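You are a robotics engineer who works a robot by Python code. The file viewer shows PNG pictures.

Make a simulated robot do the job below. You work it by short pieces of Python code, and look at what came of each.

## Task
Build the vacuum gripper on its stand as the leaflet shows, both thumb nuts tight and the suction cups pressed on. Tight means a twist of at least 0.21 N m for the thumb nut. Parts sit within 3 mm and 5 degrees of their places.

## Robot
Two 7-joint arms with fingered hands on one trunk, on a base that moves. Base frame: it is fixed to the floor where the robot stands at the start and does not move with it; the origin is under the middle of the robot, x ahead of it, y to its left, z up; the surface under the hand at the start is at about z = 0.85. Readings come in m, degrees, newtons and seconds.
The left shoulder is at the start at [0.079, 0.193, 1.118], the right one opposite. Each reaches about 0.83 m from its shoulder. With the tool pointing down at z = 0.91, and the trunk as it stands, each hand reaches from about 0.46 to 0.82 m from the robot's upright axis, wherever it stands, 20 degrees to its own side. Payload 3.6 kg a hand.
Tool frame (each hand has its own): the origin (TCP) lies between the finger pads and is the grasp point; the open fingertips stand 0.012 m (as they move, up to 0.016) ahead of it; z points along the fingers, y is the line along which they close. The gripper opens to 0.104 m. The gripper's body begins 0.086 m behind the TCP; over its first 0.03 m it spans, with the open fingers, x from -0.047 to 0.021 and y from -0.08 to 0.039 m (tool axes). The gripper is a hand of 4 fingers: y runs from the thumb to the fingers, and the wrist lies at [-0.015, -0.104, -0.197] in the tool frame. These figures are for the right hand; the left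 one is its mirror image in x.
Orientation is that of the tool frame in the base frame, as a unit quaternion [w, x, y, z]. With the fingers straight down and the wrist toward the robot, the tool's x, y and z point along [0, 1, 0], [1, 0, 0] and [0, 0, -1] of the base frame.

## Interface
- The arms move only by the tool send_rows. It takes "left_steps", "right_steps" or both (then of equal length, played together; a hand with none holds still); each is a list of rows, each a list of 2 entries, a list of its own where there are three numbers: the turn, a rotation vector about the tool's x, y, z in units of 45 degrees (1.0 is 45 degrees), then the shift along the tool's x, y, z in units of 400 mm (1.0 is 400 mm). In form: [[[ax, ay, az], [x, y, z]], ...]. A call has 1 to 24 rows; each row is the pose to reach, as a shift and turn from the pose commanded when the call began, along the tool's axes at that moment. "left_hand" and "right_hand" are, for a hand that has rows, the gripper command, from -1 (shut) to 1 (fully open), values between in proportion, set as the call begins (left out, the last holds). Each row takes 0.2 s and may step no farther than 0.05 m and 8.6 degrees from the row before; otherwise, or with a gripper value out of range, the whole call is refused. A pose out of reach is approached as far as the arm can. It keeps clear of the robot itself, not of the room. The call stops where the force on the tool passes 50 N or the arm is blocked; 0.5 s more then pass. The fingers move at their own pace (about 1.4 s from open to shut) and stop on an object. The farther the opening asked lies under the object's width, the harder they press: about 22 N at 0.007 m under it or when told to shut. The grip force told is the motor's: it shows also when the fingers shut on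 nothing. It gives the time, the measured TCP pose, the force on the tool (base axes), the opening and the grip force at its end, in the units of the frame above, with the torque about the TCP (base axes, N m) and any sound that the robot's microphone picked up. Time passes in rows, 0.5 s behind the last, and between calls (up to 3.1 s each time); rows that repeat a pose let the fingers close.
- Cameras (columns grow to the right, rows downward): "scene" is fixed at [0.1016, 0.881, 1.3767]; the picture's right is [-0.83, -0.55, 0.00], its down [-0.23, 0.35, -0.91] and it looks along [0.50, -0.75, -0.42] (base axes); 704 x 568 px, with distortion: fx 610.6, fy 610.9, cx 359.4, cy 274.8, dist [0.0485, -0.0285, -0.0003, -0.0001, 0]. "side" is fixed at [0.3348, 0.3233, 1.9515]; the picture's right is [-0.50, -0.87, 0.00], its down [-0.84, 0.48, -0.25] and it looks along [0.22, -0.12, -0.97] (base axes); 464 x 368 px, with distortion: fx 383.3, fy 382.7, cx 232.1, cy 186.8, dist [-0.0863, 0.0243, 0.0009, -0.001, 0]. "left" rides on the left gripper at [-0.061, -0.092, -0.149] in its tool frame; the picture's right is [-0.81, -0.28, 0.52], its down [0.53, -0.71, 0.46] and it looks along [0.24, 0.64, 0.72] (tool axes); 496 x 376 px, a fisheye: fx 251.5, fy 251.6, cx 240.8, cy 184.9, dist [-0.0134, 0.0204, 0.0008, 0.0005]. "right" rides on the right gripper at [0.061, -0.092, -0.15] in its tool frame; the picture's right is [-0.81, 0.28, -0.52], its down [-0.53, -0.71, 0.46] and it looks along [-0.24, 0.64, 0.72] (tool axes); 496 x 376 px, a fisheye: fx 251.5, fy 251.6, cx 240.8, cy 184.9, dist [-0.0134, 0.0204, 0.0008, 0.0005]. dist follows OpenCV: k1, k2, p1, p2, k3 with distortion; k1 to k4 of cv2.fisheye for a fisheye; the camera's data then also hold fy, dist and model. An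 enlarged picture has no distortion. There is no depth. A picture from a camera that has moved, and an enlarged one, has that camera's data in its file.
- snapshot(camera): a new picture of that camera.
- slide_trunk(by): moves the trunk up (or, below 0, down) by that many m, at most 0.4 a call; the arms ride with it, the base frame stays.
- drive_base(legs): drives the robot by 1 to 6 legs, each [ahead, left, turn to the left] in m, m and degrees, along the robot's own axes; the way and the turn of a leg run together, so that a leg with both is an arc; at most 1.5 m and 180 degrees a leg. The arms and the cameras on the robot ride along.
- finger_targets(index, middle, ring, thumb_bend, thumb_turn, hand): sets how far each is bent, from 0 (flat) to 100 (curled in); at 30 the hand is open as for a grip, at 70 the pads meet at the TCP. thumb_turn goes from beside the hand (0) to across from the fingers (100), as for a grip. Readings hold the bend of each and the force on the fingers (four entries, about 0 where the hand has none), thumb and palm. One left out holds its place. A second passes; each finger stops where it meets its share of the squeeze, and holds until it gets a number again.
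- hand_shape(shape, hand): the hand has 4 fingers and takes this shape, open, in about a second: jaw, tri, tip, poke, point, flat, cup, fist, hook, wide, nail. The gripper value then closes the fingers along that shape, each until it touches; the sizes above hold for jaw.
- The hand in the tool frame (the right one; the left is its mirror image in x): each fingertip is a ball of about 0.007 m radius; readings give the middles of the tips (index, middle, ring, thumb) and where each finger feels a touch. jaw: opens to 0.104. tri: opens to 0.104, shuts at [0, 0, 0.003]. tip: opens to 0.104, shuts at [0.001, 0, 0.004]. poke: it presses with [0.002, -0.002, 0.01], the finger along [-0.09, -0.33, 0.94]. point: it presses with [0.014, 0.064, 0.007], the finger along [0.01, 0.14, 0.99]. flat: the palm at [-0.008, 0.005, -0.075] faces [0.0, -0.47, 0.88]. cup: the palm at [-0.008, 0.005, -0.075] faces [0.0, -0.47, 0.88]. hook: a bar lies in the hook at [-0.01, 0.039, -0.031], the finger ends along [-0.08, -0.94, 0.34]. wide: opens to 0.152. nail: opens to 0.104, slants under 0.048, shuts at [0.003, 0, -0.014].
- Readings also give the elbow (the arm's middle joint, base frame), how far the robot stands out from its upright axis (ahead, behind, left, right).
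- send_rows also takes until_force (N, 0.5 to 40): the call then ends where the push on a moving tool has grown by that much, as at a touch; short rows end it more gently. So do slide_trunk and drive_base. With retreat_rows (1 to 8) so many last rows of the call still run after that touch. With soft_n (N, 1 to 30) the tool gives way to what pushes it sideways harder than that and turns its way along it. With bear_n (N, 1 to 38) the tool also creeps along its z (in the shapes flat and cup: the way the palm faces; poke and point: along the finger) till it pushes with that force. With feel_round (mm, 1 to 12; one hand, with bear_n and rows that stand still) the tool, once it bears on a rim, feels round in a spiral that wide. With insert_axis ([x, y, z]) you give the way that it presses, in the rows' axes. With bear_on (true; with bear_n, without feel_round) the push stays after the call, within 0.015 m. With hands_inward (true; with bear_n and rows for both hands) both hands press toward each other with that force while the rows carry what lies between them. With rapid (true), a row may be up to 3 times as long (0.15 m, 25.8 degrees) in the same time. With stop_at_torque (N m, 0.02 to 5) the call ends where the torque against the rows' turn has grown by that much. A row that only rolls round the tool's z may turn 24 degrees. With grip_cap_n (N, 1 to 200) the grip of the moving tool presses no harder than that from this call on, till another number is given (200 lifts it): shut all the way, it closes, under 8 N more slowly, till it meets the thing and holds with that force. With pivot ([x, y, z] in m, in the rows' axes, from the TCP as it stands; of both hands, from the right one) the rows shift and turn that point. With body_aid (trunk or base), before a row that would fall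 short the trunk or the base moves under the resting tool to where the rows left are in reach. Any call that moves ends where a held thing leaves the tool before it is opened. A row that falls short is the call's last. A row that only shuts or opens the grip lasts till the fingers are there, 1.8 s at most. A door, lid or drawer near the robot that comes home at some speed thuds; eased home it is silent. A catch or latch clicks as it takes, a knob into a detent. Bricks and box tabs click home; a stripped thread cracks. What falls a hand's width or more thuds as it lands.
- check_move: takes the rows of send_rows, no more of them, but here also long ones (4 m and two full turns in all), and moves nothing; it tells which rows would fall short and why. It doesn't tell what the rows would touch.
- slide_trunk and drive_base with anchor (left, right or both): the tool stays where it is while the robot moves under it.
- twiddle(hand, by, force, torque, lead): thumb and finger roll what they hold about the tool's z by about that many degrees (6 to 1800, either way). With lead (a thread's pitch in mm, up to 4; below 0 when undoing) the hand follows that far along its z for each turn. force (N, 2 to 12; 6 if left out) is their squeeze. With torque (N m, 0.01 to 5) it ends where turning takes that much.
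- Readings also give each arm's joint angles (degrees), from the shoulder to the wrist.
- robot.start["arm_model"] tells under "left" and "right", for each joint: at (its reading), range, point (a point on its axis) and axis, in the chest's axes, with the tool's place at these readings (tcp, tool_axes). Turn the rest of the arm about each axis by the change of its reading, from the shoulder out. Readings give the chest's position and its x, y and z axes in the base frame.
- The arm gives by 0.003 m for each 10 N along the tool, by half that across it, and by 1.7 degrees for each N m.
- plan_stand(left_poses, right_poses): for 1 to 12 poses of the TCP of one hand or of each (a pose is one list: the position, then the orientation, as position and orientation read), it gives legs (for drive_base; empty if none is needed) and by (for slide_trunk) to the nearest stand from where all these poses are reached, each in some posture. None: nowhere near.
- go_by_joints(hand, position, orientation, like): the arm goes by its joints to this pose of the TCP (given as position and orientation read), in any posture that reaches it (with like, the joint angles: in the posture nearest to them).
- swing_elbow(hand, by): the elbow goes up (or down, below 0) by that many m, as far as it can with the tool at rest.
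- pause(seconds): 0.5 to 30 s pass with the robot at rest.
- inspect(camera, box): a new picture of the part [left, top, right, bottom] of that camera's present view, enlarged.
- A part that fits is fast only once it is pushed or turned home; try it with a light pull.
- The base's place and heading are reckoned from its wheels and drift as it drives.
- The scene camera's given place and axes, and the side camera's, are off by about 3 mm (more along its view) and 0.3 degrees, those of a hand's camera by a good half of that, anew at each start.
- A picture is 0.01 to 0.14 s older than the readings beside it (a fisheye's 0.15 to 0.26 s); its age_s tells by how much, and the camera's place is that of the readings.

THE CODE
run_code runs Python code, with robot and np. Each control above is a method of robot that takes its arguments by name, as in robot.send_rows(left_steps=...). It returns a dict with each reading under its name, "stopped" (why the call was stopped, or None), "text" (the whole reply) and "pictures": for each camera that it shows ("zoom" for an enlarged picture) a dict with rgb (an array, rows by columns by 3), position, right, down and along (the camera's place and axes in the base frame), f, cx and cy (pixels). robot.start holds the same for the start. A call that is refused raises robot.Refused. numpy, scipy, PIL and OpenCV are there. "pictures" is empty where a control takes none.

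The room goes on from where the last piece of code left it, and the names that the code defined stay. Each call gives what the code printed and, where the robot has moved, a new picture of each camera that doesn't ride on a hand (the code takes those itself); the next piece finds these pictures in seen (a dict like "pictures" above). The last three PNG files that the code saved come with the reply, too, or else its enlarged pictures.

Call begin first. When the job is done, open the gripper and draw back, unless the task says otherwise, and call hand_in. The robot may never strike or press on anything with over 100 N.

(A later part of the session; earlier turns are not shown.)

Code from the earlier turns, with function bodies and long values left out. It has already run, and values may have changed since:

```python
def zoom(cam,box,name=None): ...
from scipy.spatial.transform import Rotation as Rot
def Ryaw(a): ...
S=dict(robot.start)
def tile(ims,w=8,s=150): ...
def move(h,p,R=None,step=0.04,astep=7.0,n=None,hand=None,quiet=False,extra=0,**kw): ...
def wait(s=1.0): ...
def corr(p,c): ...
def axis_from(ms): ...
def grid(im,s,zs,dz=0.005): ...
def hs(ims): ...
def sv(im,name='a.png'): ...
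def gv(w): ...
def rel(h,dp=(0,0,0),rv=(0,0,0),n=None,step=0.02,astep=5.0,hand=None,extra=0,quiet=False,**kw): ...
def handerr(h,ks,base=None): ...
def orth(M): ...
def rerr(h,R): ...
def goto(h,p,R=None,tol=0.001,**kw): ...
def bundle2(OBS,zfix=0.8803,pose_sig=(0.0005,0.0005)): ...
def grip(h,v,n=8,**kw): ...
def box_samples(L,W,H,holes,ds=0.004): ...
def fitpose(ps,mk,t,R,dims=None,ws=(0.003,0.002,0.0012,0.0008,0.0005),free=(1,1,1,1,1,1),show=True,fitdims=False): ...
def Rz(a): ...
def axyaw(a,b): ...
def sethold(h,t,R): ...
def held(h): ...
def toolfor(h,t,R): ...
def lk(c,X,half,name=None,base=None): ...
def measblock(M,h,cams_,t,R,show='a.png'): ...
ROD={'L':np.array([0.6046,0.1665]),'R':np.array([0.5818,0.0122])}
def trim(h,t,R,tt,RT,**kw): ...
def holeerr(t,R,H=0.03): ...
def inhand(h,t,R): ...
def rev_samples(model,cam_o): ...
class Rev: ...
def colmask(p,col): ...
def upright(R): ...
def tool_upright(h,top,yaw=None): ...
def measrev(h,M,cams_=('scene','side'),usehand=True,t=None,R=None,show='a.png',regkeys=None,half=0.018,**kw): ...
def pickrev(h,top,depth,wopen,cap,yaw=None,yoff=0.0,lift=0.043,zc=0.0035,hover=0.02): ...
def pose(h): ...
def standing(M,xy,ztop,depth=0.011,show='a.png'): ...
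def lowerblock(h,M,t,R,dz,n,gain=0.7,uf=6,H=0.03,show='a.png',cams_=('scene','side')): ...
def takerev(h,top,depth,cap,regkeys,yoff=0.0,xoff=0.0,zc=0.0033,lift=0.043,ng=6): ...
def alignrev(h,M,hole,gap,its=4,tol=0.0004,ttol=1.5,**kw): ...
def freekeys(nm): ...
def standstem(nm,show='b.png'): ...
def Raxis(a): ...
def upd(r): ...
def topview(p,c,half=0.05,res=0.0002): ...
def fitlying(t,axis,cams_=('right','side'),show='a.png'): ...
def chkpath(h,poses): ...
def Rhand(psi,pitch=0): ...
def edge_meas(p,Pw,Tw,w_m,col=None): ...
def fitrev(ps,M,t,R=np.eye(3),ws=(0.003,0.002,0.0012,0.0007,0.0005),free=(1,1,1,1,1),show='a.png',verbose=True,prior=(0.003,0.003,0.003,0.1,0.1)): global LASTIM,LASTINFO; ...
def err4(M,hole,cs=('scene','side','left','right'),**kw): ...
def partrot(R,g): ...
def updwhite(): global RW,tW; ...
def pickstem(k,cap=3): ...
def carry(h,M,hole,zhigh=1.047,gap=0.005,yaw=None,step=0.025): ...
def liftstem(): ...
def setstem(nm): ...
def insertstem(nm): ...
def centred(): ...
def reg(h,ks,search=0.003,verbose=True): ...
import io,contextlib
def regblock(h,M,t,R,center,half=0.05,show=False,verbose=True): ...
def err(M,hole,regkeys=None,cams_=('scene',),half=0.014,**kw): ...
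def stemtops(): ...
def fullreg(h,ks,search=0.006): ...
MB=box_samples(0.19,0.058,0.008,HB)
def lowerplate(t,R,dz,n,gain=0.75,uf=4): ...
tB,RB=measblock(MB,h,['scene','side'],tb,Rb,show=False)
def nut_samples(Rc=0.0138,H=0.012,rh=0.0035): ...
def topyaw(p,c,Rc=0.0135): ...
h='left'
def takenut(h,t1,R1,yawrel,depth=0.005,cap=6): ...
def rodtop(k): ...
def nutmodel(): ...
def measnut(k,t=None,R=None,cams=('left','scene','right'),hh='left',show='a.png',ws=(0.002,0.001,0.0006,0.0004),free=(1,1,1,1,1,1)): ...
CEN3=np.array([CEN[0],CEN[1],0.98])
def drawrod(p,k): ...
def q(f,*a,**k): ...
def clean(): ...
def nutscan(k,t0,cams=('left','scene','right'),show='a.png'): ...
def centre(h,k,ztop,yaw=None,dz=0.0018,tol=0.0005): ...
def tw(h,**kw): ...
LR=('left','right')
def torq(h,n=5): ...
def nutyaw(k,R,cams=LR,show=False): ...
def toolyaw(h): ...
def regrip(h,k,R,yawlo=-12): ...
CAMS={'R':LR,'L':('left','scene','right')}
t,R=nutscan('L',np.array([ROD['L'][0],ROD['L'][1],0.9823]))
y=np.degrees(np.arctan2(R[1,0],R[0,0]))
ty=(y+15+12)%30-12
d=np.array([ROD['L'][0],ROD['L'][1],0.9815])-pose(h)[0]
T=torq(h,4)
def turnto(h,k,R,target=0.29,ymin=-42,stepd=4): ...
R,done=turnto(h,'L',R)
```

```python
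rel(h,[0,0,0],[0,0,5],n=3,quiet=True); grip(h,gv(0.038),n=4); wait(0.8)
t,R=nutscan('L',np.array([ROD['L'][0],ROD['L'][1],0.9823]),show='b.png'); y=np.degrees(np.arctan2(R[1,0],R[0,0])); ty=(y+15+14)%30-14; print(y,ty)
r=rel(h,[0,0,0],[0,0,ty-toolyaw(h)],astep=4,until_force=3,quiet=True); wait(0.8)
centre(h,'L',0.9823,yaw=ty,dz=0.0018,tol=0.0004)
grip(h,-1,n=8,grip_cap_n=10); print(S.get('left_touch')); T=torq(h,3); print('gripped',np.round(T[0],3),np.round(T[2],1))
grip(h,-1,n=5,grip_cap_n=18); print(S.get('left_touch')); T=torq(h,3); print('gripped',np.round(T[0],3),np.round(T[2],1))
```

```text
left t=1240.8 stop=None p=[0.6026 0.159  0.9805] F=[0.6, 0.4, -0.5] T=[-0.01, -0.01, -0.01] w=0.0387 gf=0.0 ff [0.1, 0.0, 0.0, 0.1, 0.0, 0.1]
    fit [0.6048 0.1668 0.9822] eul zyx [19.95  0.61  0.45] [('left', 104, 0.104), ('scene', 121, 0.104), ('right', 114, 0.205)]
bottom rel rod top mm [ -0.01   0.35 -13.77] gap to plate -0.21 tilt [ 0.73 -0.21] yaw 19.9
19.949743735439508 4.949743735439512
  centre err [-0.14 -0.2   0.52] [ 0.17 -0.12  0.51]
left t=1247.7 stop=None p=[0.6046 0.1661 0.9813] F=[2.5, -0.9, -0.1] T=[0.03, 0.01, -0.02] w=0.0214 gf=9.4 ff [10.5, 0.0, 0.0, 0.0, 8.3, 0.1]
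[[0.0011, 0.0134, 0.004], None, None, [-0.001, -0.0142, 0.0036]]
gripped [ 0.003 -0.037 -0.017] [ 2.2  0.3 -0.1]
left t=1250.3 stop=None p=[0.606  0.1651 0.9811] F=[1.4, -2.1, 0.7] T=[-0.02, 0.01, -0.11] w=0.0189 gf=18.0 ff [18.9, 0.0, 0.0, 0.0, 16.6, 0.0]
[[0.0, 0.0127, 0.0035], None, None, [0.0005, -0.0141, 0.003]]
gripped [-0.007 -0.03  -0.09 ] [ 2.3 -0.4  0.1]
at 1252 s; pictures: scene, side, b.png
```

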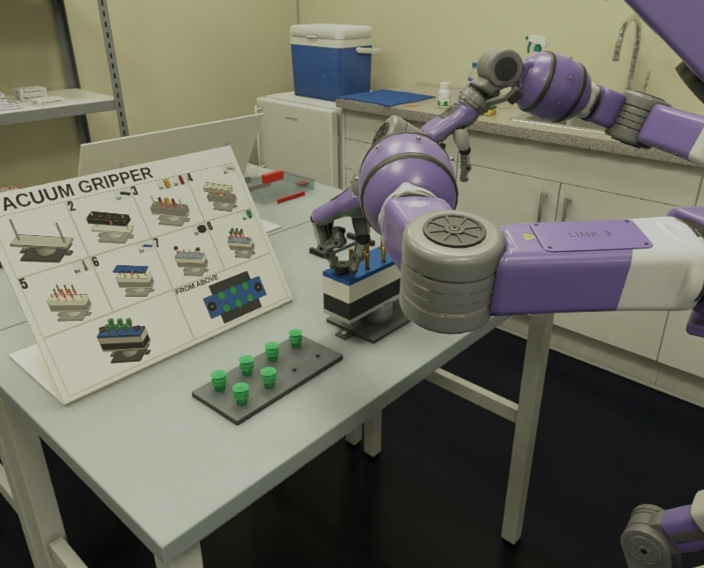

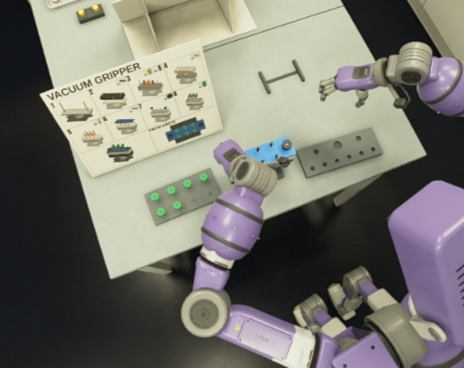

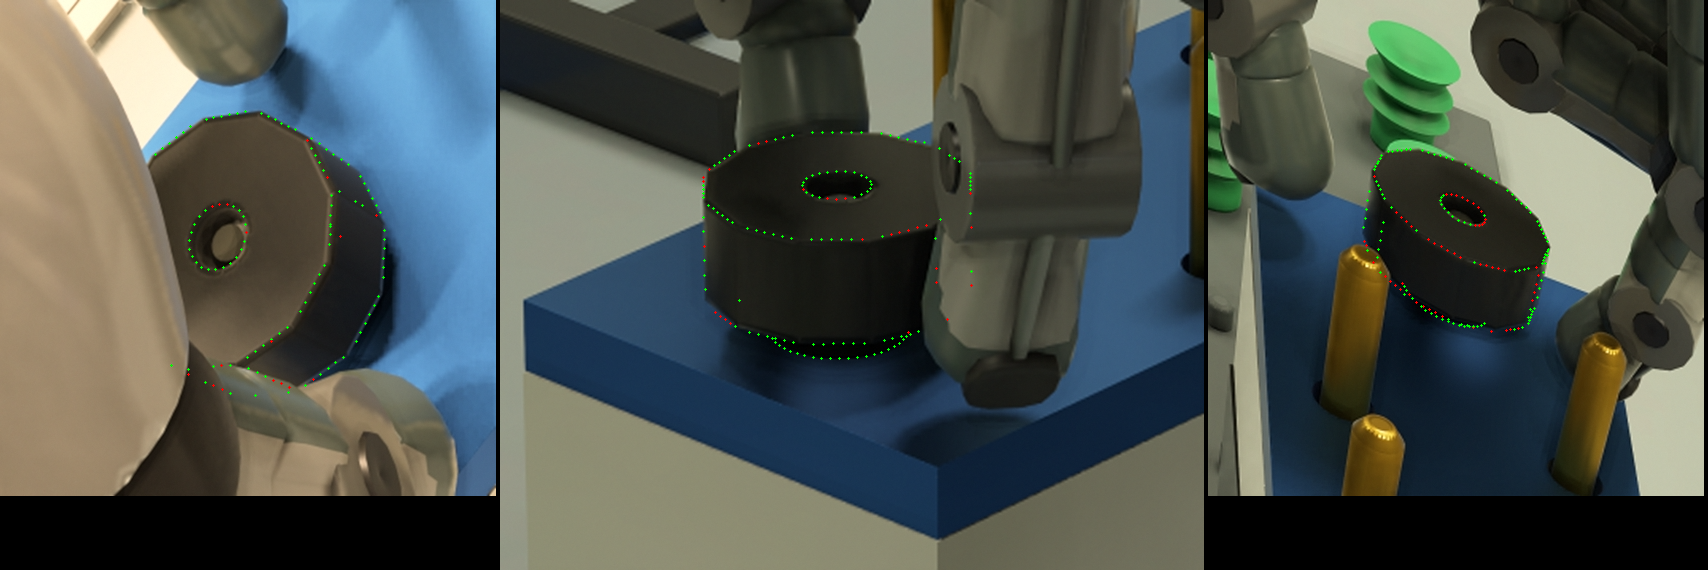

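```python
R,done=turnto(h,'L',R); print(done); p,Rc=pose(h); print(p-rodtop('L'))
```

```text
None T [-0.008 -0.026 -0.056] F [1.9 1.7 0. ] nut 17.0 tool 0.4 18.8 16.8
None T [-0.002 -0.018  0.018] F [ 2.6  1.2 -0. ] nut 19.8 tool -3.4 18.2 15.7
None T [ 0.004 -0.034  0.162] F [ 2.4  1.9 -0.1] nut 20.6 tool -7.2 18.0 15.9
None T [ 0.016 -0.014  0.22 ] F [2.6 1.4 0.3] nut 19.2 tool -10.9 18.7 16.5
None T [ 0.01  -0.008  0.258] F [2.2 1.1 0.2] nut 17.7 tool -15.0 18.7 16.2
None T [ 0.008 -0.038  0.262] F [3.9 0.2 0.1] nut 13.9 tool -18.9 19.7 16.1
None T [ 0.014 -0.044  0.282] F [2.8 1.1 0. ] nut 12.5 tool -23.0 19.2 16.8
None T [ 0.016 -0.022  0.276] F [4.3 1.  0.1] nut 5.0 tool -26.9 19.1 15.6
None T [ 0.02  -0.018  0.292] F [ 2.5  1.1 -0.1] nut -1.2 tool -30.8 18.5 16.4
True
[ 0.0009 -0.      0.0018]
at 1283 s; pictures: scene, side, a.png
```

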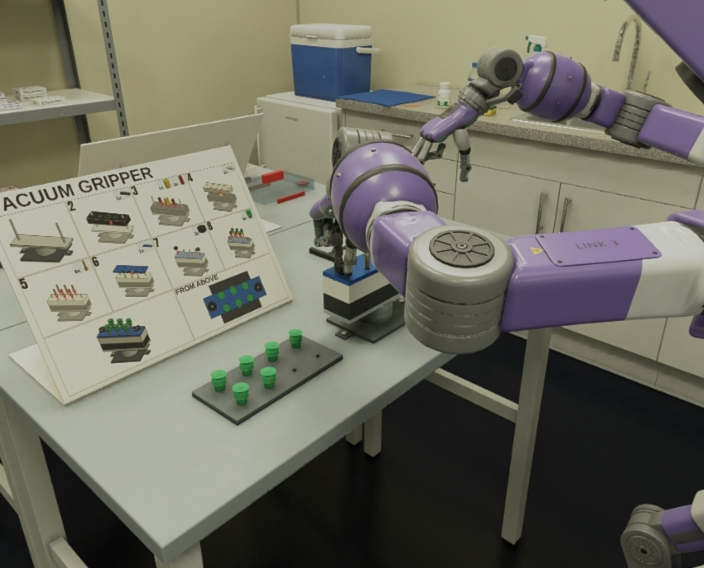

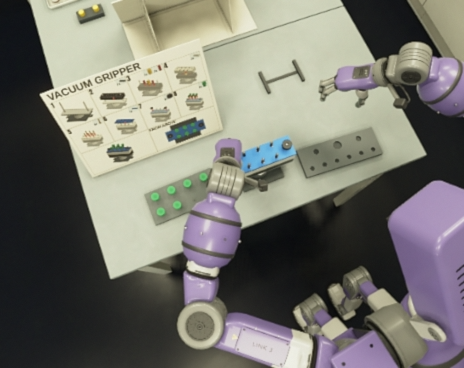

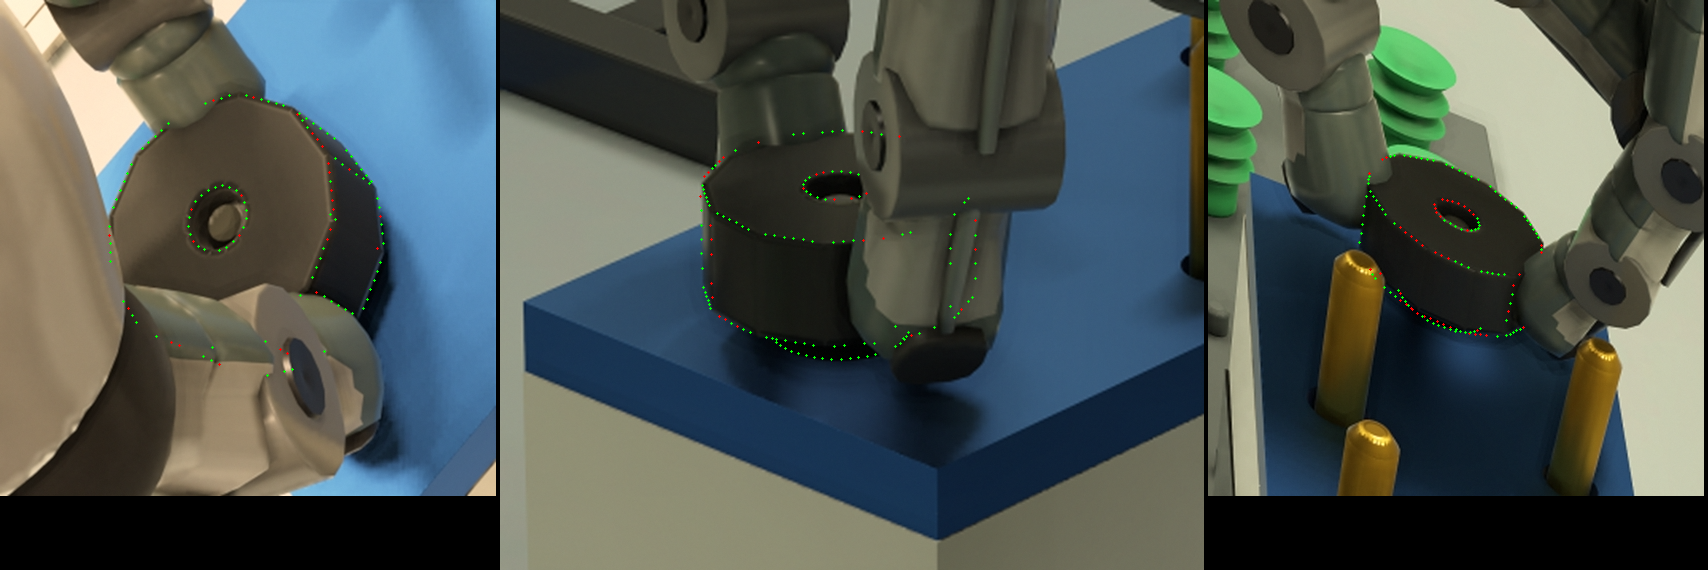

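```python
rel(h,[0,0,0],[0,0,5],n=3,quiet=True); grip(h,gv(0.038),n=4); wait(0.8)
t,R=nutscan('L',np.array([ROD['L'][0],ROD['L'][1],0.9823]),show='b.png'); NL=(t.copy(),R.copy())
r=rel(h,[0,0,0.02],n=5,until_force=3,quiet=True); r=rel(h,[0,0,0.025],n=2,quiet=True)
r=move(h,[ROD['R'][0],ROD['R'][1],1.025],-5.0,step=0.03); r=move(h,[ROD['R'][0],ROD['R'][1],1.003],-5.0,step=0.012); wait(0.8)
t,R=nutscan('R',np.array([ROD['R'][0],ROD['R'][1],0.9823]),cams=LR); y=np.degrees(np.arctan2(R[1,0],R[0,0])); ty=(y+15+22)%30-22; print(y,ty)
d=np.array([ROD['R'][0],ROD['R'][1],0.9812])-pose(h)[0]
rel(h,[d[0],d[1],d[2]*0.3],[0,0,ty-toolyaw(h)],n=4,quiet=True); r=rel(h,[0,0,d[2]*0.7],n=6,until_force=3); wait(0.8)
centre(h,'R',0.9823,yaw=ty,dz=0.0018,tol=0.0004)
grip(h,-1,n=8,grip_cap_n=10); grip(h,-1,n=5,grip_cap_n=18); print(S.get('left_touch')); T=torq(h,3); print('gripped',np.round(T[0],3),np.round(T[2],1))
R,done=turnto(h,'R',R,target=0.255,ymin=-48,stepd=3); print(done)
```

```text
left t=1285.4 stop=None p=[0.6047 0.1658 0.9808] F=[-0.4, -0.2, -0.3] T=[-0.01, -0.01, 0.0] w=0.0386 gf=0.0 ff [0.0, 0.1, 0.0, 0.0, 0.1, 0.0]
    fit [0.6047 0.1669 0.9823] eul zyx [29.05  1.21  0.47] [('left', 127, 0.087), ('scene', 121, 0.093), ('right', 125, 0.136)]
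bottom rel rod top mm [ -0.22   0.33 -13.73] gap to plate -0.17 tilt [1.29 0.17] yaw 29.1
left t=1290.2 stop=None p=[0.5817 0.0119 1.0251] F=[0.1, -0.1, 0.6] T=[-0.01, 0.02, -0.01] w=0.0386 gf=0.1 err 0.5mm 0.31deg
left t=1291.0 stop=None p=[0.5814 0.0097 1.0045] F=[0.3, 0.2, 0.4] T=[0.0, -0.02, 0.01] w=0.0386 gf=0.0 err 2.1mm 0.30deg
    fit [0.5817 0.0125 0.9825] eul zyx [26.09  0.48 -1.36] [('left', 128, 0.064), ('right', 129, 0.086)]
bottom rel rod top mm [ -0.02  -0.12 -13.46] gap to plate 0.1 tilt [-0.16  1.43] yaw 26.1
26.093863119219563 -18.906136880780437
left t=1294.6 stop=None p=[0.5828 0.0137 0.9786] F=[0.1, 0.1, 0.6] T=[0.0, -0.01, -0.04] w=0.0386 gf=0.0
  centre err [ 1.06  0.99 -0.48] [-0.35  0.15  0.11]
  centre err [ 0.28  0.49 -0.35] [-0.23  0.11  0.19]
  centre err [ 0.27  0.53 -0.42] [-0.23  0.11  0.18]
  centre err [-0.67 -0.2  -0.09] [-0.24  0.11  0.25]
left t=1302.5 stop=None p=[0.5815 0.0112 0.9796] F=[-1.7, 0.8, 1.1] T=[-0.02, 0.01, 0.02] w=0.0221 gf=10.2 ff [7.5, 0.0, 0.0, 0.0, 9.4, 0.0]
left t=1303.6 stop=None p=[0.5812 0.0118 0.9804] F=[-2.2, 0.3, -0.5] T=[-0.01, -0.02, 0.03] w=0.0208 gf=18.0 ff [15.7, 0.1, 0.1, 0.0, 17.8, 0.1]
[[-0.0005, 0.0144, 0.0037], None, None, [-0.0002, -0.013, 0.0035]]
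gripped [-0.017 -0.003  0.04 ] [-2.3  0.5  0.3]
None T [0.012 0.012 0.096] F [-0.8  0.5  0.1] nut 26.4 tool -21.5 17.3 18.2
None T [0.034 0.006 0.182] F [-3.2  2.1  0.5] nut 24.0 tool -24.5 16.4 19.6
None T [0.008 0.028 0.24 ] F [-3.7  0.9  0.3] nut 21.3 tool -27.7 17.0 20.8
None T [ 0.006 -0.004  0.236] F [-0.9  0.9 -0.1] nut 20.7 tool -30.5 18.3 19.8
None T [0.004 0.004 0.27 ] F [-2.5  2.   0. ] nut 18.8 tool -33.2 17.2 19.8
True
at 1322 s; pictures: scene, side, b.png, a.png
```

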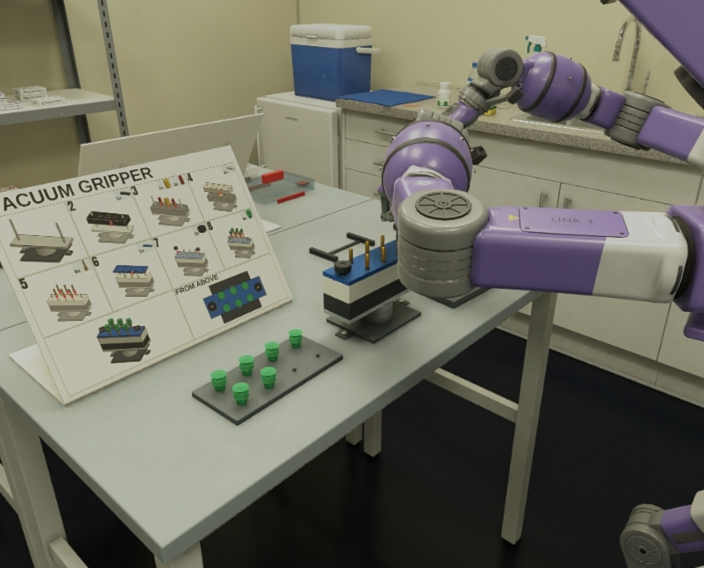

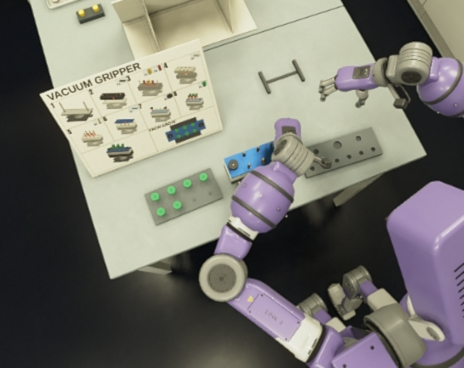

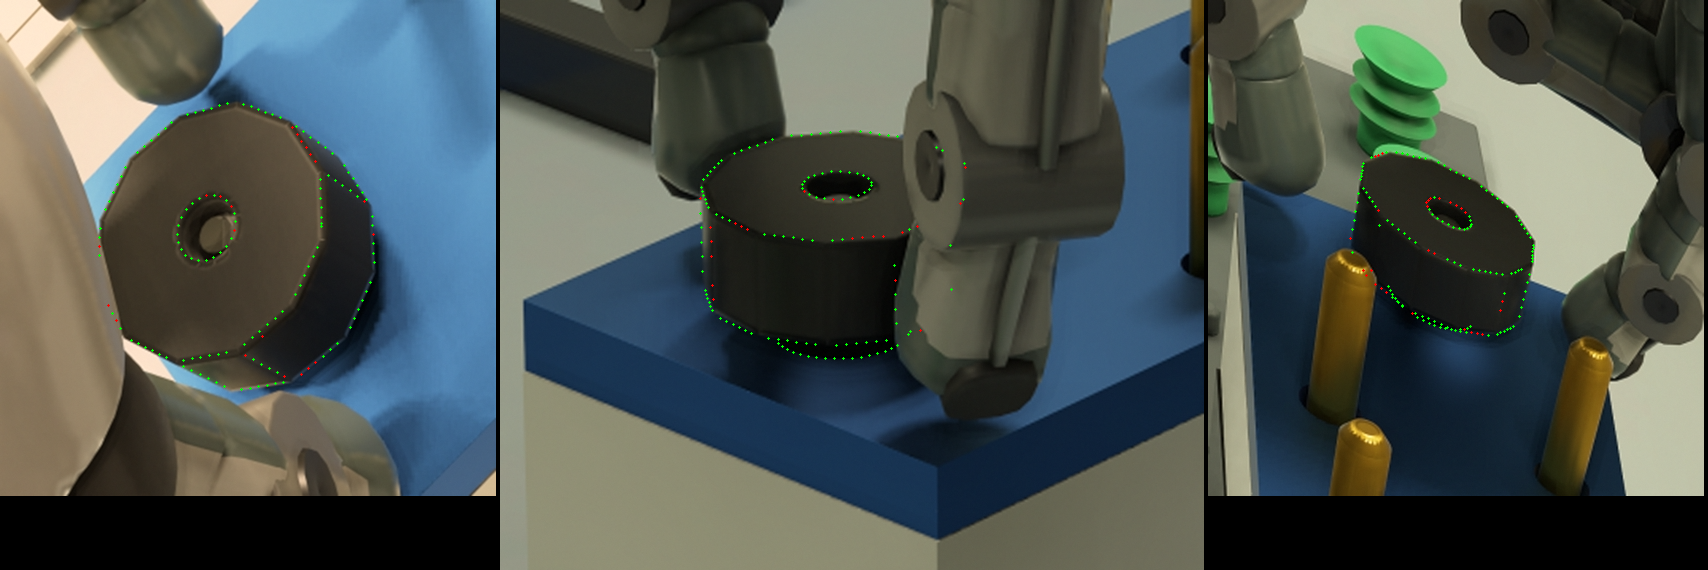

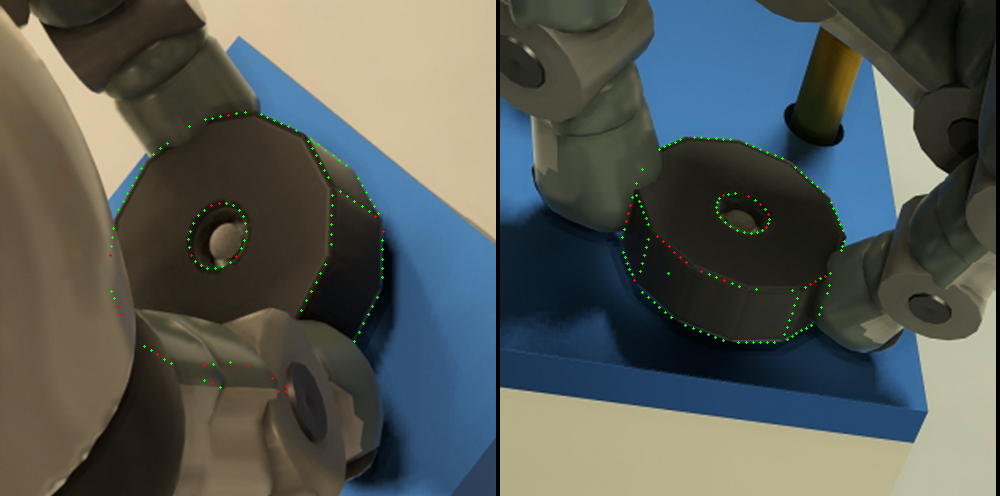

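```python
R,done=turnto(h,'R',R,target=0.295,ymin=-50,stepd=3); print(done)
rel(h,[0,0,0],[0,0,5],n=3,quiet=True); grip(h,gv(0.036),n=4); wait(0.8)
t,R=nutscan('R',np.array([ROD['R'][0],ROD['R'][1],0.9823]),cams=LR,show='b.png'); NR=(t.copy(),R.copy()); print(S['left_finger forces'])
```

```text
None T [-0.012 -0.016  0.306] F [-2.6 -0.  -0.1] nut 14.1 tool -36.3 17.5 19.9
True
left t=1329.7 stop=None p=[0.58   0.0119 0.9806] F=[0.5, 0.1, -0.4] T=[0.02, -0.01, 0.0] w=0.0352 gf=0.0 ff [0.0, 0.0, 0.0, 0.1, 0.1, 0.0]
    fit [0.5821 0.0126 0.9821] eul zyx [6.35 1.27 0.21] [('left', 142, 0.091), ('right', 131, 0.083)]
bottom rel rod top mm [ -0.02   0.39 -13.92] gap to plate -0.36 tilt [ 1.29 -0.07] yaw 6.3
[0.0, 0.1, 0.1, 0.1, 0.1, 0.0]
at 1330 s; pictures: scene, side, a.png, b.png
```

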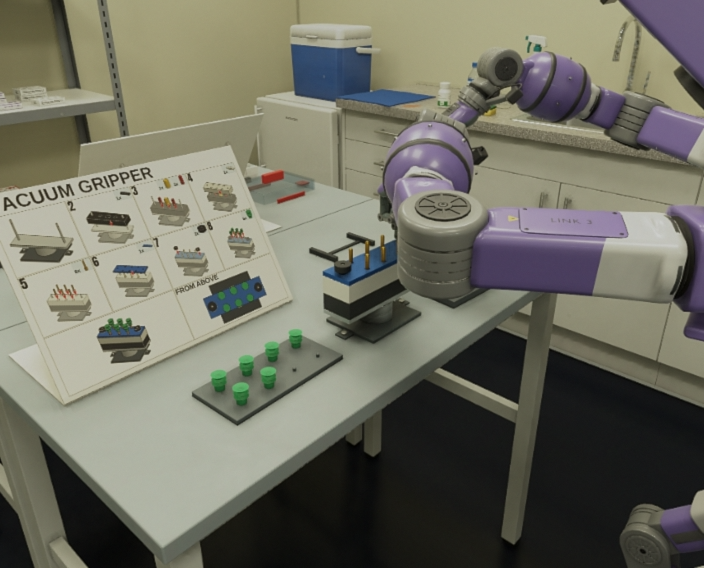

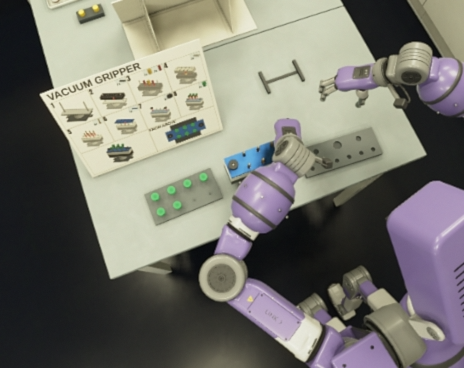

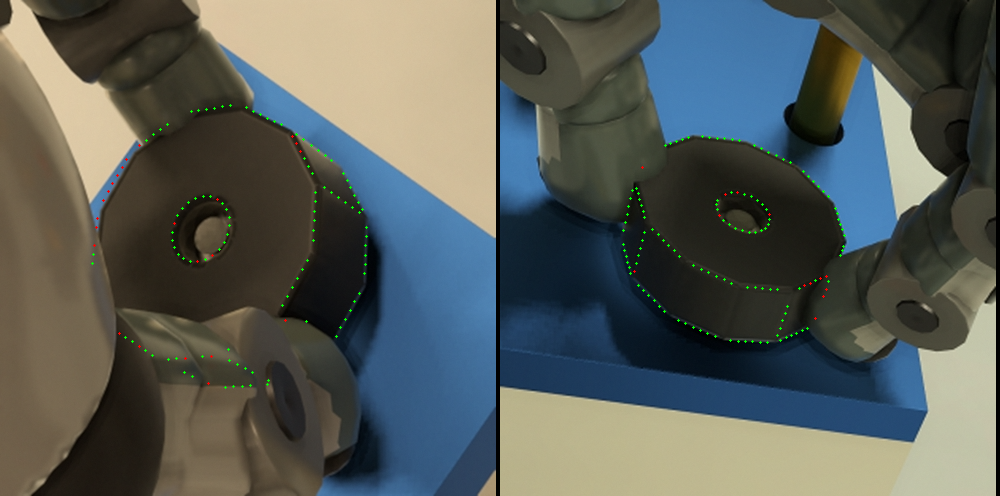

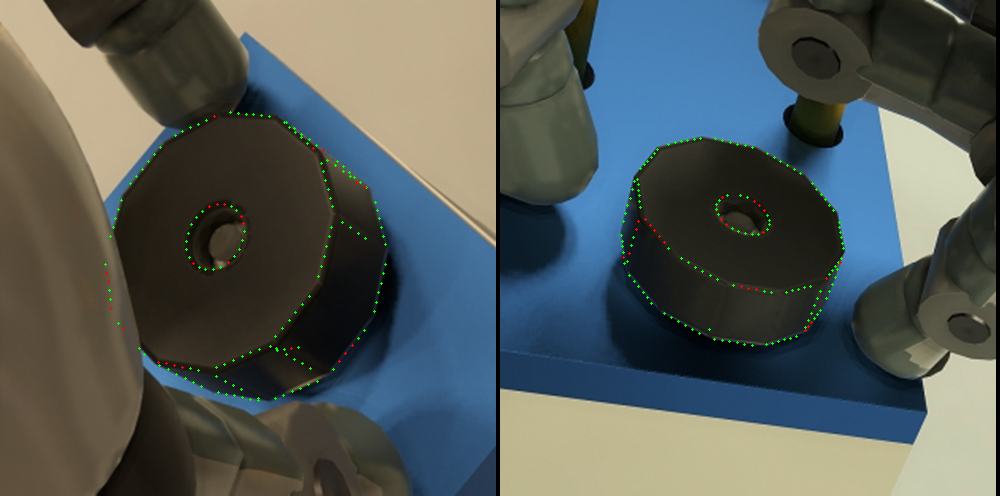

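```python
r=rel(h,[0,0,0.02],n=5,until_force=3,quiet=True); r=rel(h,[0,0,0.025],n=2,quiet=True)
r=move(h,[ROD['L'][0],ROD['L'][1],1.025],-5.0,step=0.03); r=move(h,[ROD['L'][0],ROD['L'][1],1.003],-5.0,step=0.012); wait(0.8)
t,R=nutscan('L',np.array([ROD['L'][0],ROD['L'][1],0.9823]),show=False); y=np.degrees(np.arctan2(R[1,0],R[0,0])); ty=(y+15+20)%30-20; print(y,ty)
pA=zoom('scene',[328,252,358,282])
d=np.array([ROD['L'][0],ROD['L'][1],0.9812])-pose(h)[0]
rel(h,[d[0],d[1],d[2]*0.3],[0,0,ty-toolyaw(h)],n=4,quiet=True); r=rel(h,[0,0,d[2]*0.7],n=6,until_force=3); wait(0.8)
centre(h,'L',0.9823,yaw=ty,dz=0.0018,tol=0.0005)
grip(h,-1,n=8,grip_cap_n=10); grip(h,-1,n=5,grip_cap_n=18); print(S.get('left_touch')); T=torq(h,3); print('gripped',np.round(T[0],3),np.round(T[2],1))
R,done=turnto(h,'L',R,target=0.275,ymin=-43,stepd=3); print(done)
rel(h,[0,0,0],[0,0,5],n=3,quiet=True); grip(h,gv(0.036),n=4); wait(0.5)
r=rel(h,[0,0,0.02],n=5,until_force=3,quiet=True); r=rel(h,[0,0,0.025],n=2,quiet=True); wait(0.8)
t,R=nutscan('L',np.array([ROD['L'][0],ROD['L'][1],0.9823]),show=False); pB=zoom('scene',[328,252,358,282]); sv(hs([pA['rgb'],pB['rgb']]),'a.png')
```

```text
left t=1334.3 stop=None p=[0.6058 0.168  1.0261] F=[-0.6, -0.1, -1.2] T=[-0.06, -0.01, 0.03] w=0.0352 gf=0.0 err 2.4mm 0.25deg
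left t=1335.0 stop=None p=[0.6037 0.1673 1.0028] F=[-0.2, 0.5, 0.4] T=[-0.01, -0.01, 0.02] w=0.0352 gf=0.1 err 1.1mm 0.25deg
    fit [0.6048 0.1669 0.9823] eul zyx [-0.98  0.97 -0.26] [('left', 127, 0.089), ('scene', 129, 0.146), ('right', 130, 0.098)]
bottom rel rod top mm [ -0.07   0.31 -13.73] gap to plate -0.17 tilt [0.97 0.25] yaw 29.0
-0.9823381476119809 -15.982338147611983
left t=1338.5 stop=None p=[0.6055 0.1652 0.9808] F=[0.6, -1.2, -0.6] T=[0.01, 0.02, 0.01] w=0.0352 gf=0.1
  centre err [-0.31 -0.83  0.09] [-0.21 -0.13 -0.04]
  centre err [-0.3  -0.91  0.11] [-0.21 -0.13 -0.03]
  centre err [ 0.02  0.53 -0.24] [-0.14 -0.04 -0.12]
  centre err [ 0.63 -0.34 -0.01] [-0.11 -0.14  0.06]
left t=1345.9 stop=None p=[0.6063 0.165  0.9806] F=[0.1, -0.4, -0.5] T=[-0.01, -0.02, -0.03] w=0.0223 gf=10.1 ff [8.9, 0.1, 0.1, 0.0, 8.9, 0.0]
left t=1347.0 stop=None p=[0.6063 0.1651 0.9806] F=[-0.7, 0.3, 0.9] T=[0.01, -0.05, -0.03] w=0.0191 gf=18.5 ff [16.7, 0.0, 0.2, 0.0, 17.2, 0.0]
[[0.0, 0.0126, 0.0042], None, None, [-0.0002, -0.0144, 0.0034]]
gripped [-0.02  -0.01  -0.013] [-0.2  0.5 -0.1]
None T [-0.008  0.016  0.002] F [-0.1  0.4  0.2] nut -0.2 tool -18.9 16.6 17.0
None T [0.01  0.008 0.082] F [-0.8 -0.4  0.1] nut -3.1 tool -21.9 11.8 15.7
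None T [-0.058  0.016 -0.184] F [ -3.5 -12.2  -0.1] nut -11.0 tool -25.7 22.7 13.6
None T [-0.046 -0.006 -0.128] F [ -5.4 -11.5  -0.3] nut -12.9 tool -28.7 20.6 15.2
None T [-0.044 -0.014  0.034] F [-6.7 -9.7 -0. ] nut -9.7 tool -31.0 14.2 18.0
None T [-0.066 -0.03   0.106] F [-5.2 -6.5  0.1] nut -8.6 tool -34.2 14.3 16.3
None T [-0.044 -0.02   0.096] F [-4.9 -6.3 -0.3] nut -11.5 tool -36.9 14.6 16.4
None T [-0.054 -0.006  0.066] F [-6.7 -9.4 -1.5] nut -12.8 tool -40.2 17.2 19.2
False
left t=1381.4 stop=None p=[0.6017 0.1565 0.9797] F=[0.0, 1.1, -0.9] T=[0.0, 0.02, 0.01] w=0.0358 gf=0.2 ff [0.0, 0.0, 0.0, 0.1, 0.1, 0.0]
    fit [0.6046 0.1666 0.9822] eul zyx [14.3   0.17  0.88] [('left', 113, 0.096), ('scene', 149, 0.07), ('right', 114, 0.13)]
bottom rel rod top mm [ -0.07   0.33 -13.84] gap to plate -0.28 tilt [ 0.38 -0.82] yaw 14.3
at 1385 s; pictures: scene, side, a.png
```

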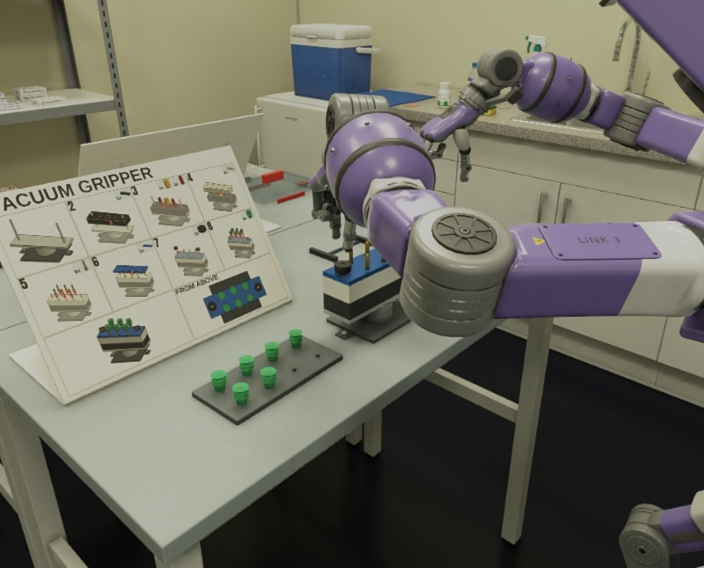

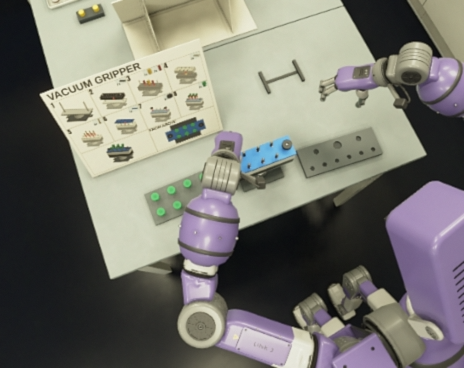

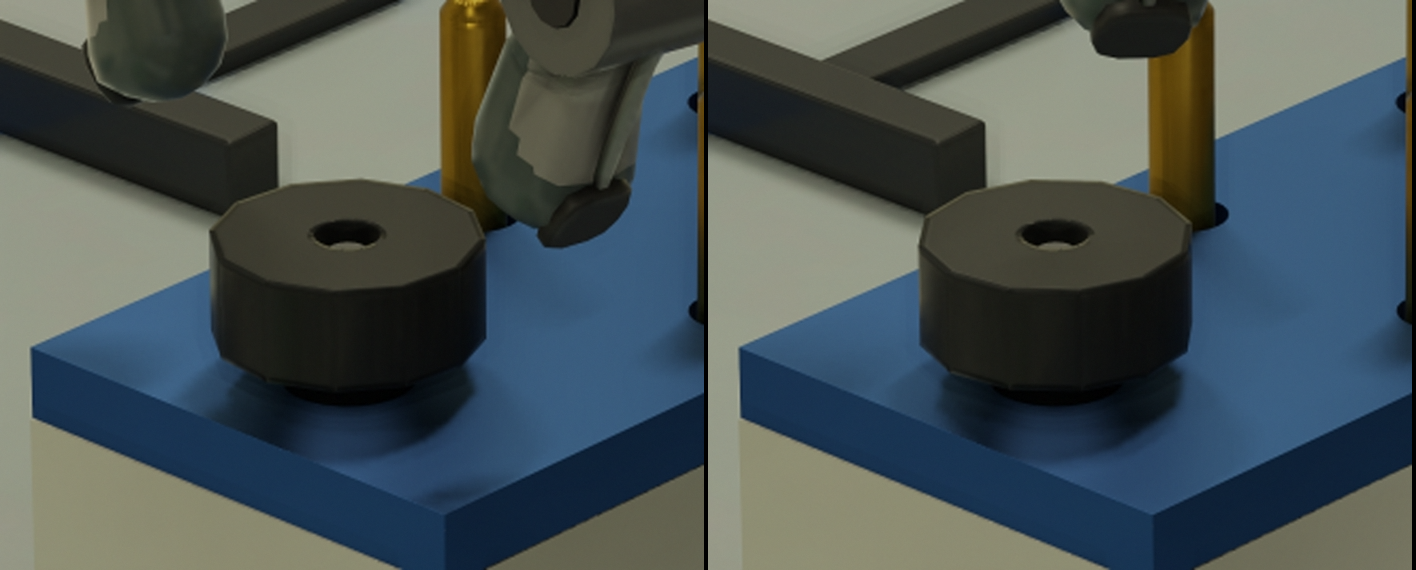

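```python
print(pose(h),S['chest axes'],S['robot x, y, heading'])
r=rel(h,[0,0,0.015],n=2,quiet=True)
upd(robot.hand_shape(shape='tri',hand='left')); grip(h,gv(0.040),n=6); print(S['left_fingertips'])
ty=-0.7
r=move(h,[ROD['L'][0],ROD['L'][1],1.025],ty,step=0.02); r=move(h,[ROD['L'][0],ROD['L'][1],1.003],ty,step=0.012); wait(0.8)
t,R=nutscan('L',np.array([ROD['L'][0],ROD['L'][1],0.9823]),show=False); y=np.degrees(np.arctan2(R[1,0],R[0,0])); ty=(y+15+10)%30-10; print(y,ty)
def centre2(h,g,yaw,c,tol=0.0005,n=4):
    for i in range(n):
        with contextlib.redirect_stdout(io.StringIO()): regblock(h,MB,tB,RB,c,half=0.06)
        p,Rc=pose(h); d=g-p; rv=Rot.from_matrix(Ryaw(yaw)@Rc.T).as_rotvec(degrees=True); print('  centre err',np.round(-d*1000,2),np.round(rv,2))
        if (np.hypot(*d[:2])<tol and abs(d[2])<0.0008 and np.linalg.norm(rv)<0.6) or i==n-1: break
        rel(h,d*0.8,rv if np.linalg.norm(rv)>0.5 else (0,0,0),n=2,quiet=True); wait(0.8)
gL=np.array([ROD['L'][0],ROD['L'][1],0.9812])-Ryaw(ty)[:,1]*0.001; cL=rodtop('L')+(CEN3-rodtop('L'))*[0.25,0.25,0]-[0,0,0.014]
d=gL-pose(h)[0]
rel(h,[d[0],d[1],d[2]*0.3],[0,0,ty-toolyaw(h)],n=4,quiet=True); r=rel(h,[0,0,d[2]*0.7+0.0005],n=6,until_force=3); wait(0.8)
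centre2(h,gL,ty,cL)
grip(h,-1,n=8,grip_cap_n=10); grip(h,-1,n=5,grip_cap_n=18); print(S.get('left_touch'),S['left_fingertips']); T=torq(h,3); print('gripped',np.round(T[0],3),np.round(T[2],1))
t,R,y=nutyaw('L',R,cams=CAMS['L'],show='a.png'); print(y)
```

```text
(array([0.6054, 0.1665, 1.0249]), array([[ 0.5756,  0.8177,  0.0051],
       [ 0.8177, -0.5756,  0.0005],
       [ 0.0033,  0.0039, -1.    ]])) [[0.8571, -0.0007, -0.5151], [0.0008, 1.0, 0.0], [0.5151, -0.0004, 0.8571]] [0.0003, 0.0028, -0.1]
left t=1389.0 stop=None p=[0.6061 0.1666 1.0403] F=[0.3, 0.0, 0.8] T=[-0.02, 0.02, -0.01] w=0.0398 gf=0.0 ff [0.1, 0.0, 0.0, 0.0, 0.0, 0.0]
[[-0.0083, 0.0272, 0.0042], [0.0093, 0.0278, 0.0039], [0.0252, -0.0072, -0.0569], [0.0004, -0.0281, 0.0024]]
left t=1390.4 stop=None p=[0.6048 0.1665 1.0257] F=[0.5, -0.2, 0.0] T=[0.01, -0.04, 0.03] w=0.0398 gf=0.0 err 0.6mm 0.29deg
left t=1391.2 stop=None p=[0.6026 0.1663 1.003 ] F=[0.2, 0.0, -1.0] T=[0.0, 0.03, 0.04] w=0.0398 gf=0.1 err 1.4mm 0.27deg
    fit [0.6045 0.1668 0.9823] eul zyx [15.21 -0.1  -0.31] [('left', 129, 0.049), ('scene', 139, 0.096), ('right', 113, 0.174)]
bottom rel rod top mm [ -0.07   0.2  -13.69] gap to plate -0.12 tilt [-0.18  0.28] yaw 15.2
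15.208073158926647 0.2080731589266449
left t=1394.7 stop=None p=[0.6048 0.166  0.9827] F=[-0.4, 0.4, -0.8] T=[0.02, -0.01, 0.03] w=0.0398 gf=0.1
  centre err [ 0.9  -0.43  0.76] [ 0.13 -0.3   0.36]
  centre err [ 0.92 -0.39  0.82] [ 0.13 -0.3   0.36]
  centre err [ 0.07  0.86 -0.03] [ 0.04 -0.26  0.35]
  centre err [-0.82 -0.05 -0.92] [-0.03 -0.24  0.31]
left t=1402.7 stop=None p=[0.6038 0.1668 0.9789] F=[1.0, 0.1, -0.6] T=[-0.01, -0.03, 0.04] w=0.019 gf=9.9 ff [5.6, 4.5, 0.0, 0.0, 8.2, 0.0]
left t=1403.8 stop=None p=[0.6038 0.1673 0.9787] F=[2.0, 0.7, 1.3] T=[0.03, -0.03, 0.08] w=0.018 gf=18.1 ff [9.0, 9.4, 0.0, 0.0, 15.8, 0.0]
[[-0.0074, 0.0125, 0.0038], [0.0061, 0.013, 0.0039], None, [-0.0005, -0.0126, 0.0024]] [[-0.0104, 0.0168, 0.0041], [0.0079, 0.0164, 0.0036], [0.0251, -0.0035, -0.0663], [0.0, -0.0173, 0.0024]]
gripped [-0.02  -0.023 -0.017] [1.9 1.1 0.2]
15.747505636003453
at 1405 s; pictures: scene, side, a.png
```

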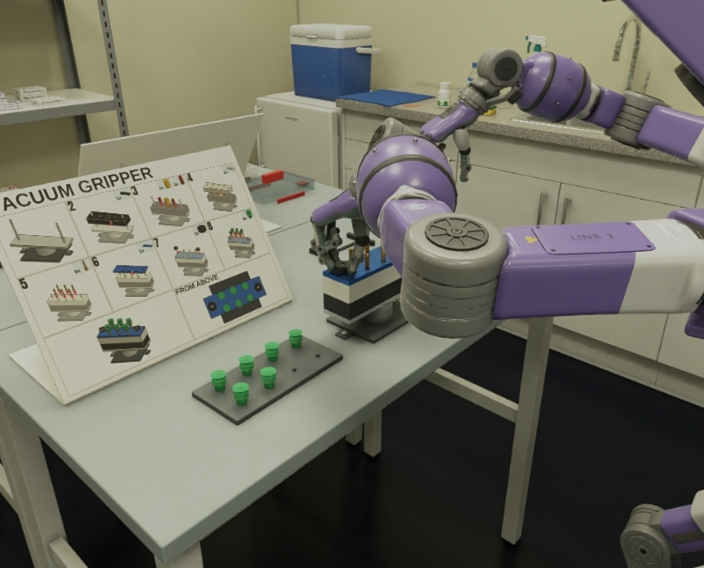

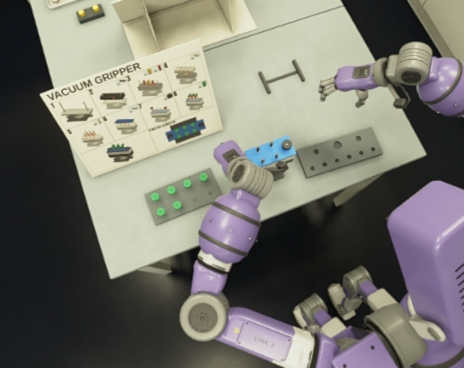

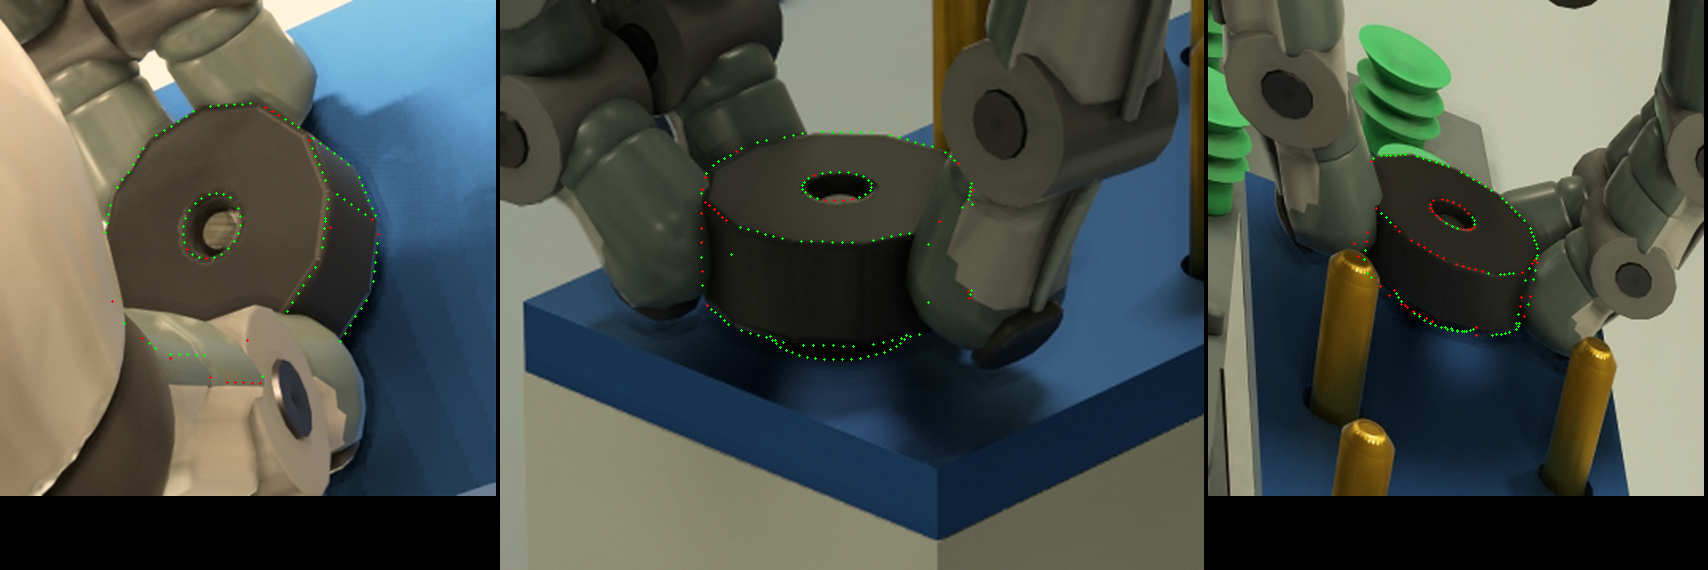

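```python
ims=[zoom('scene',[332,256,354,278])['rgb']]
for i in range(10):
    r=rel(h,[0,0,0],[0,0,-2.5],n=3,quiet=True,stop_at_torque=0.25); T=torq(h,4)
    t,R,y=nutyaw('L',R,cams=CAMS['L'],show=False); ims.append(zoom('scene',[332,256,354,278])['rgb'])
    print(r['stopped'],'T',np.round(T[0],3),'F',np.round(T[2],1),'nut %.1f tool %.1f'%(y,toolyaw(h)),np.round((pose(h)[0]-gL)*1000,1),S['left_finger forces'])
    if T[0][2]>0.285 or np.hypot(*T[2][:2])>7: break
sv(tile(ims,w=4,s=400),'a.png')
```

```text
None T [ 0.005 -0.023  0.017] F [ 3.   1.1 -0.1] nut 18.8 tool -2.2 [-0.2  0.6 -0.9] [11.0, 10.0, 0.0, 0.0, 16.0, 0.0]
None T [-0.015 -0.05   0.062] F [2.6 0.4 0.1] nut 19.4 tool -4.9 [-0.5  0.2 -0.9] [9.6, 10.1, 0.0, 0.0, 15.6, 0.0]
None T [ 0.008 -0.028  0.135] F [ 1.7  1.1 -0.4] nut 17.9 tool -7.1 [-0.4  0.2 -0.7] [7.3, 11.8, 0.0, 0.1, 15.9, 0.0]
None T [ 0.002 -0.04   0.185] F [-0.1  0.3 -2.7] nut 19.3 tool -9.8 [-0.4  0.3 -0.5] [7.3, 11.4, 0.0, 0.0, 16.4, 0.0]
None T [ 0.012 -0.012  0.23 ] F [ 2.2  1.4 -0.7] nut 16.3 tool -11.8 [ 0.1  0.6 -0.6] [9.2, 16.3, 0.0, 0.0, 16.0, 0.0]
None T [ 0.01  -0.008  0.262] F [ 2.3  1.1 -0.4] nut 14.3 tool -14.4 [ 0.1  0.8 -0.4] [9.3, 16.0, 0.1, 0.1, 16.2, 0.1]
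None T [ 0.03  -0.025  0.26 ] F [4.  2.4 0. ] nut 10.9 tool -16.9 [-0.2  0.7 -0.5] [9.6, 17.0, 0.1, 0.1, 15.8, 0.0]
None T [ 0.03  -0.032  0.272] F [ 4.6  2.1 -0.1] nut 8.4 tool -19.5 [-0.5  0.8 -0. ] [9.7, 17.1, 0.0, 0.0, 15.8, 0.0]
None T [-0.015 -0.03   0.275] F [ 2.4  1.7 -0. ] nut 5.7 tool -21.9 [-0.1  0.8 -0.5] [9.4, 16.2, 0.1, 0.0, 16.8, 0.0]
None T [ 0.005 -0.023  0.29 ] F [ 2.7  1.4 -0.6] nut 3.3 tool -24.4 [-0.3  0.8  0. ] [10.0, 16.8, 0.1, 0.0, 17.1, 0.1]
at 1435 s; pictures: scene, side, a.png
```

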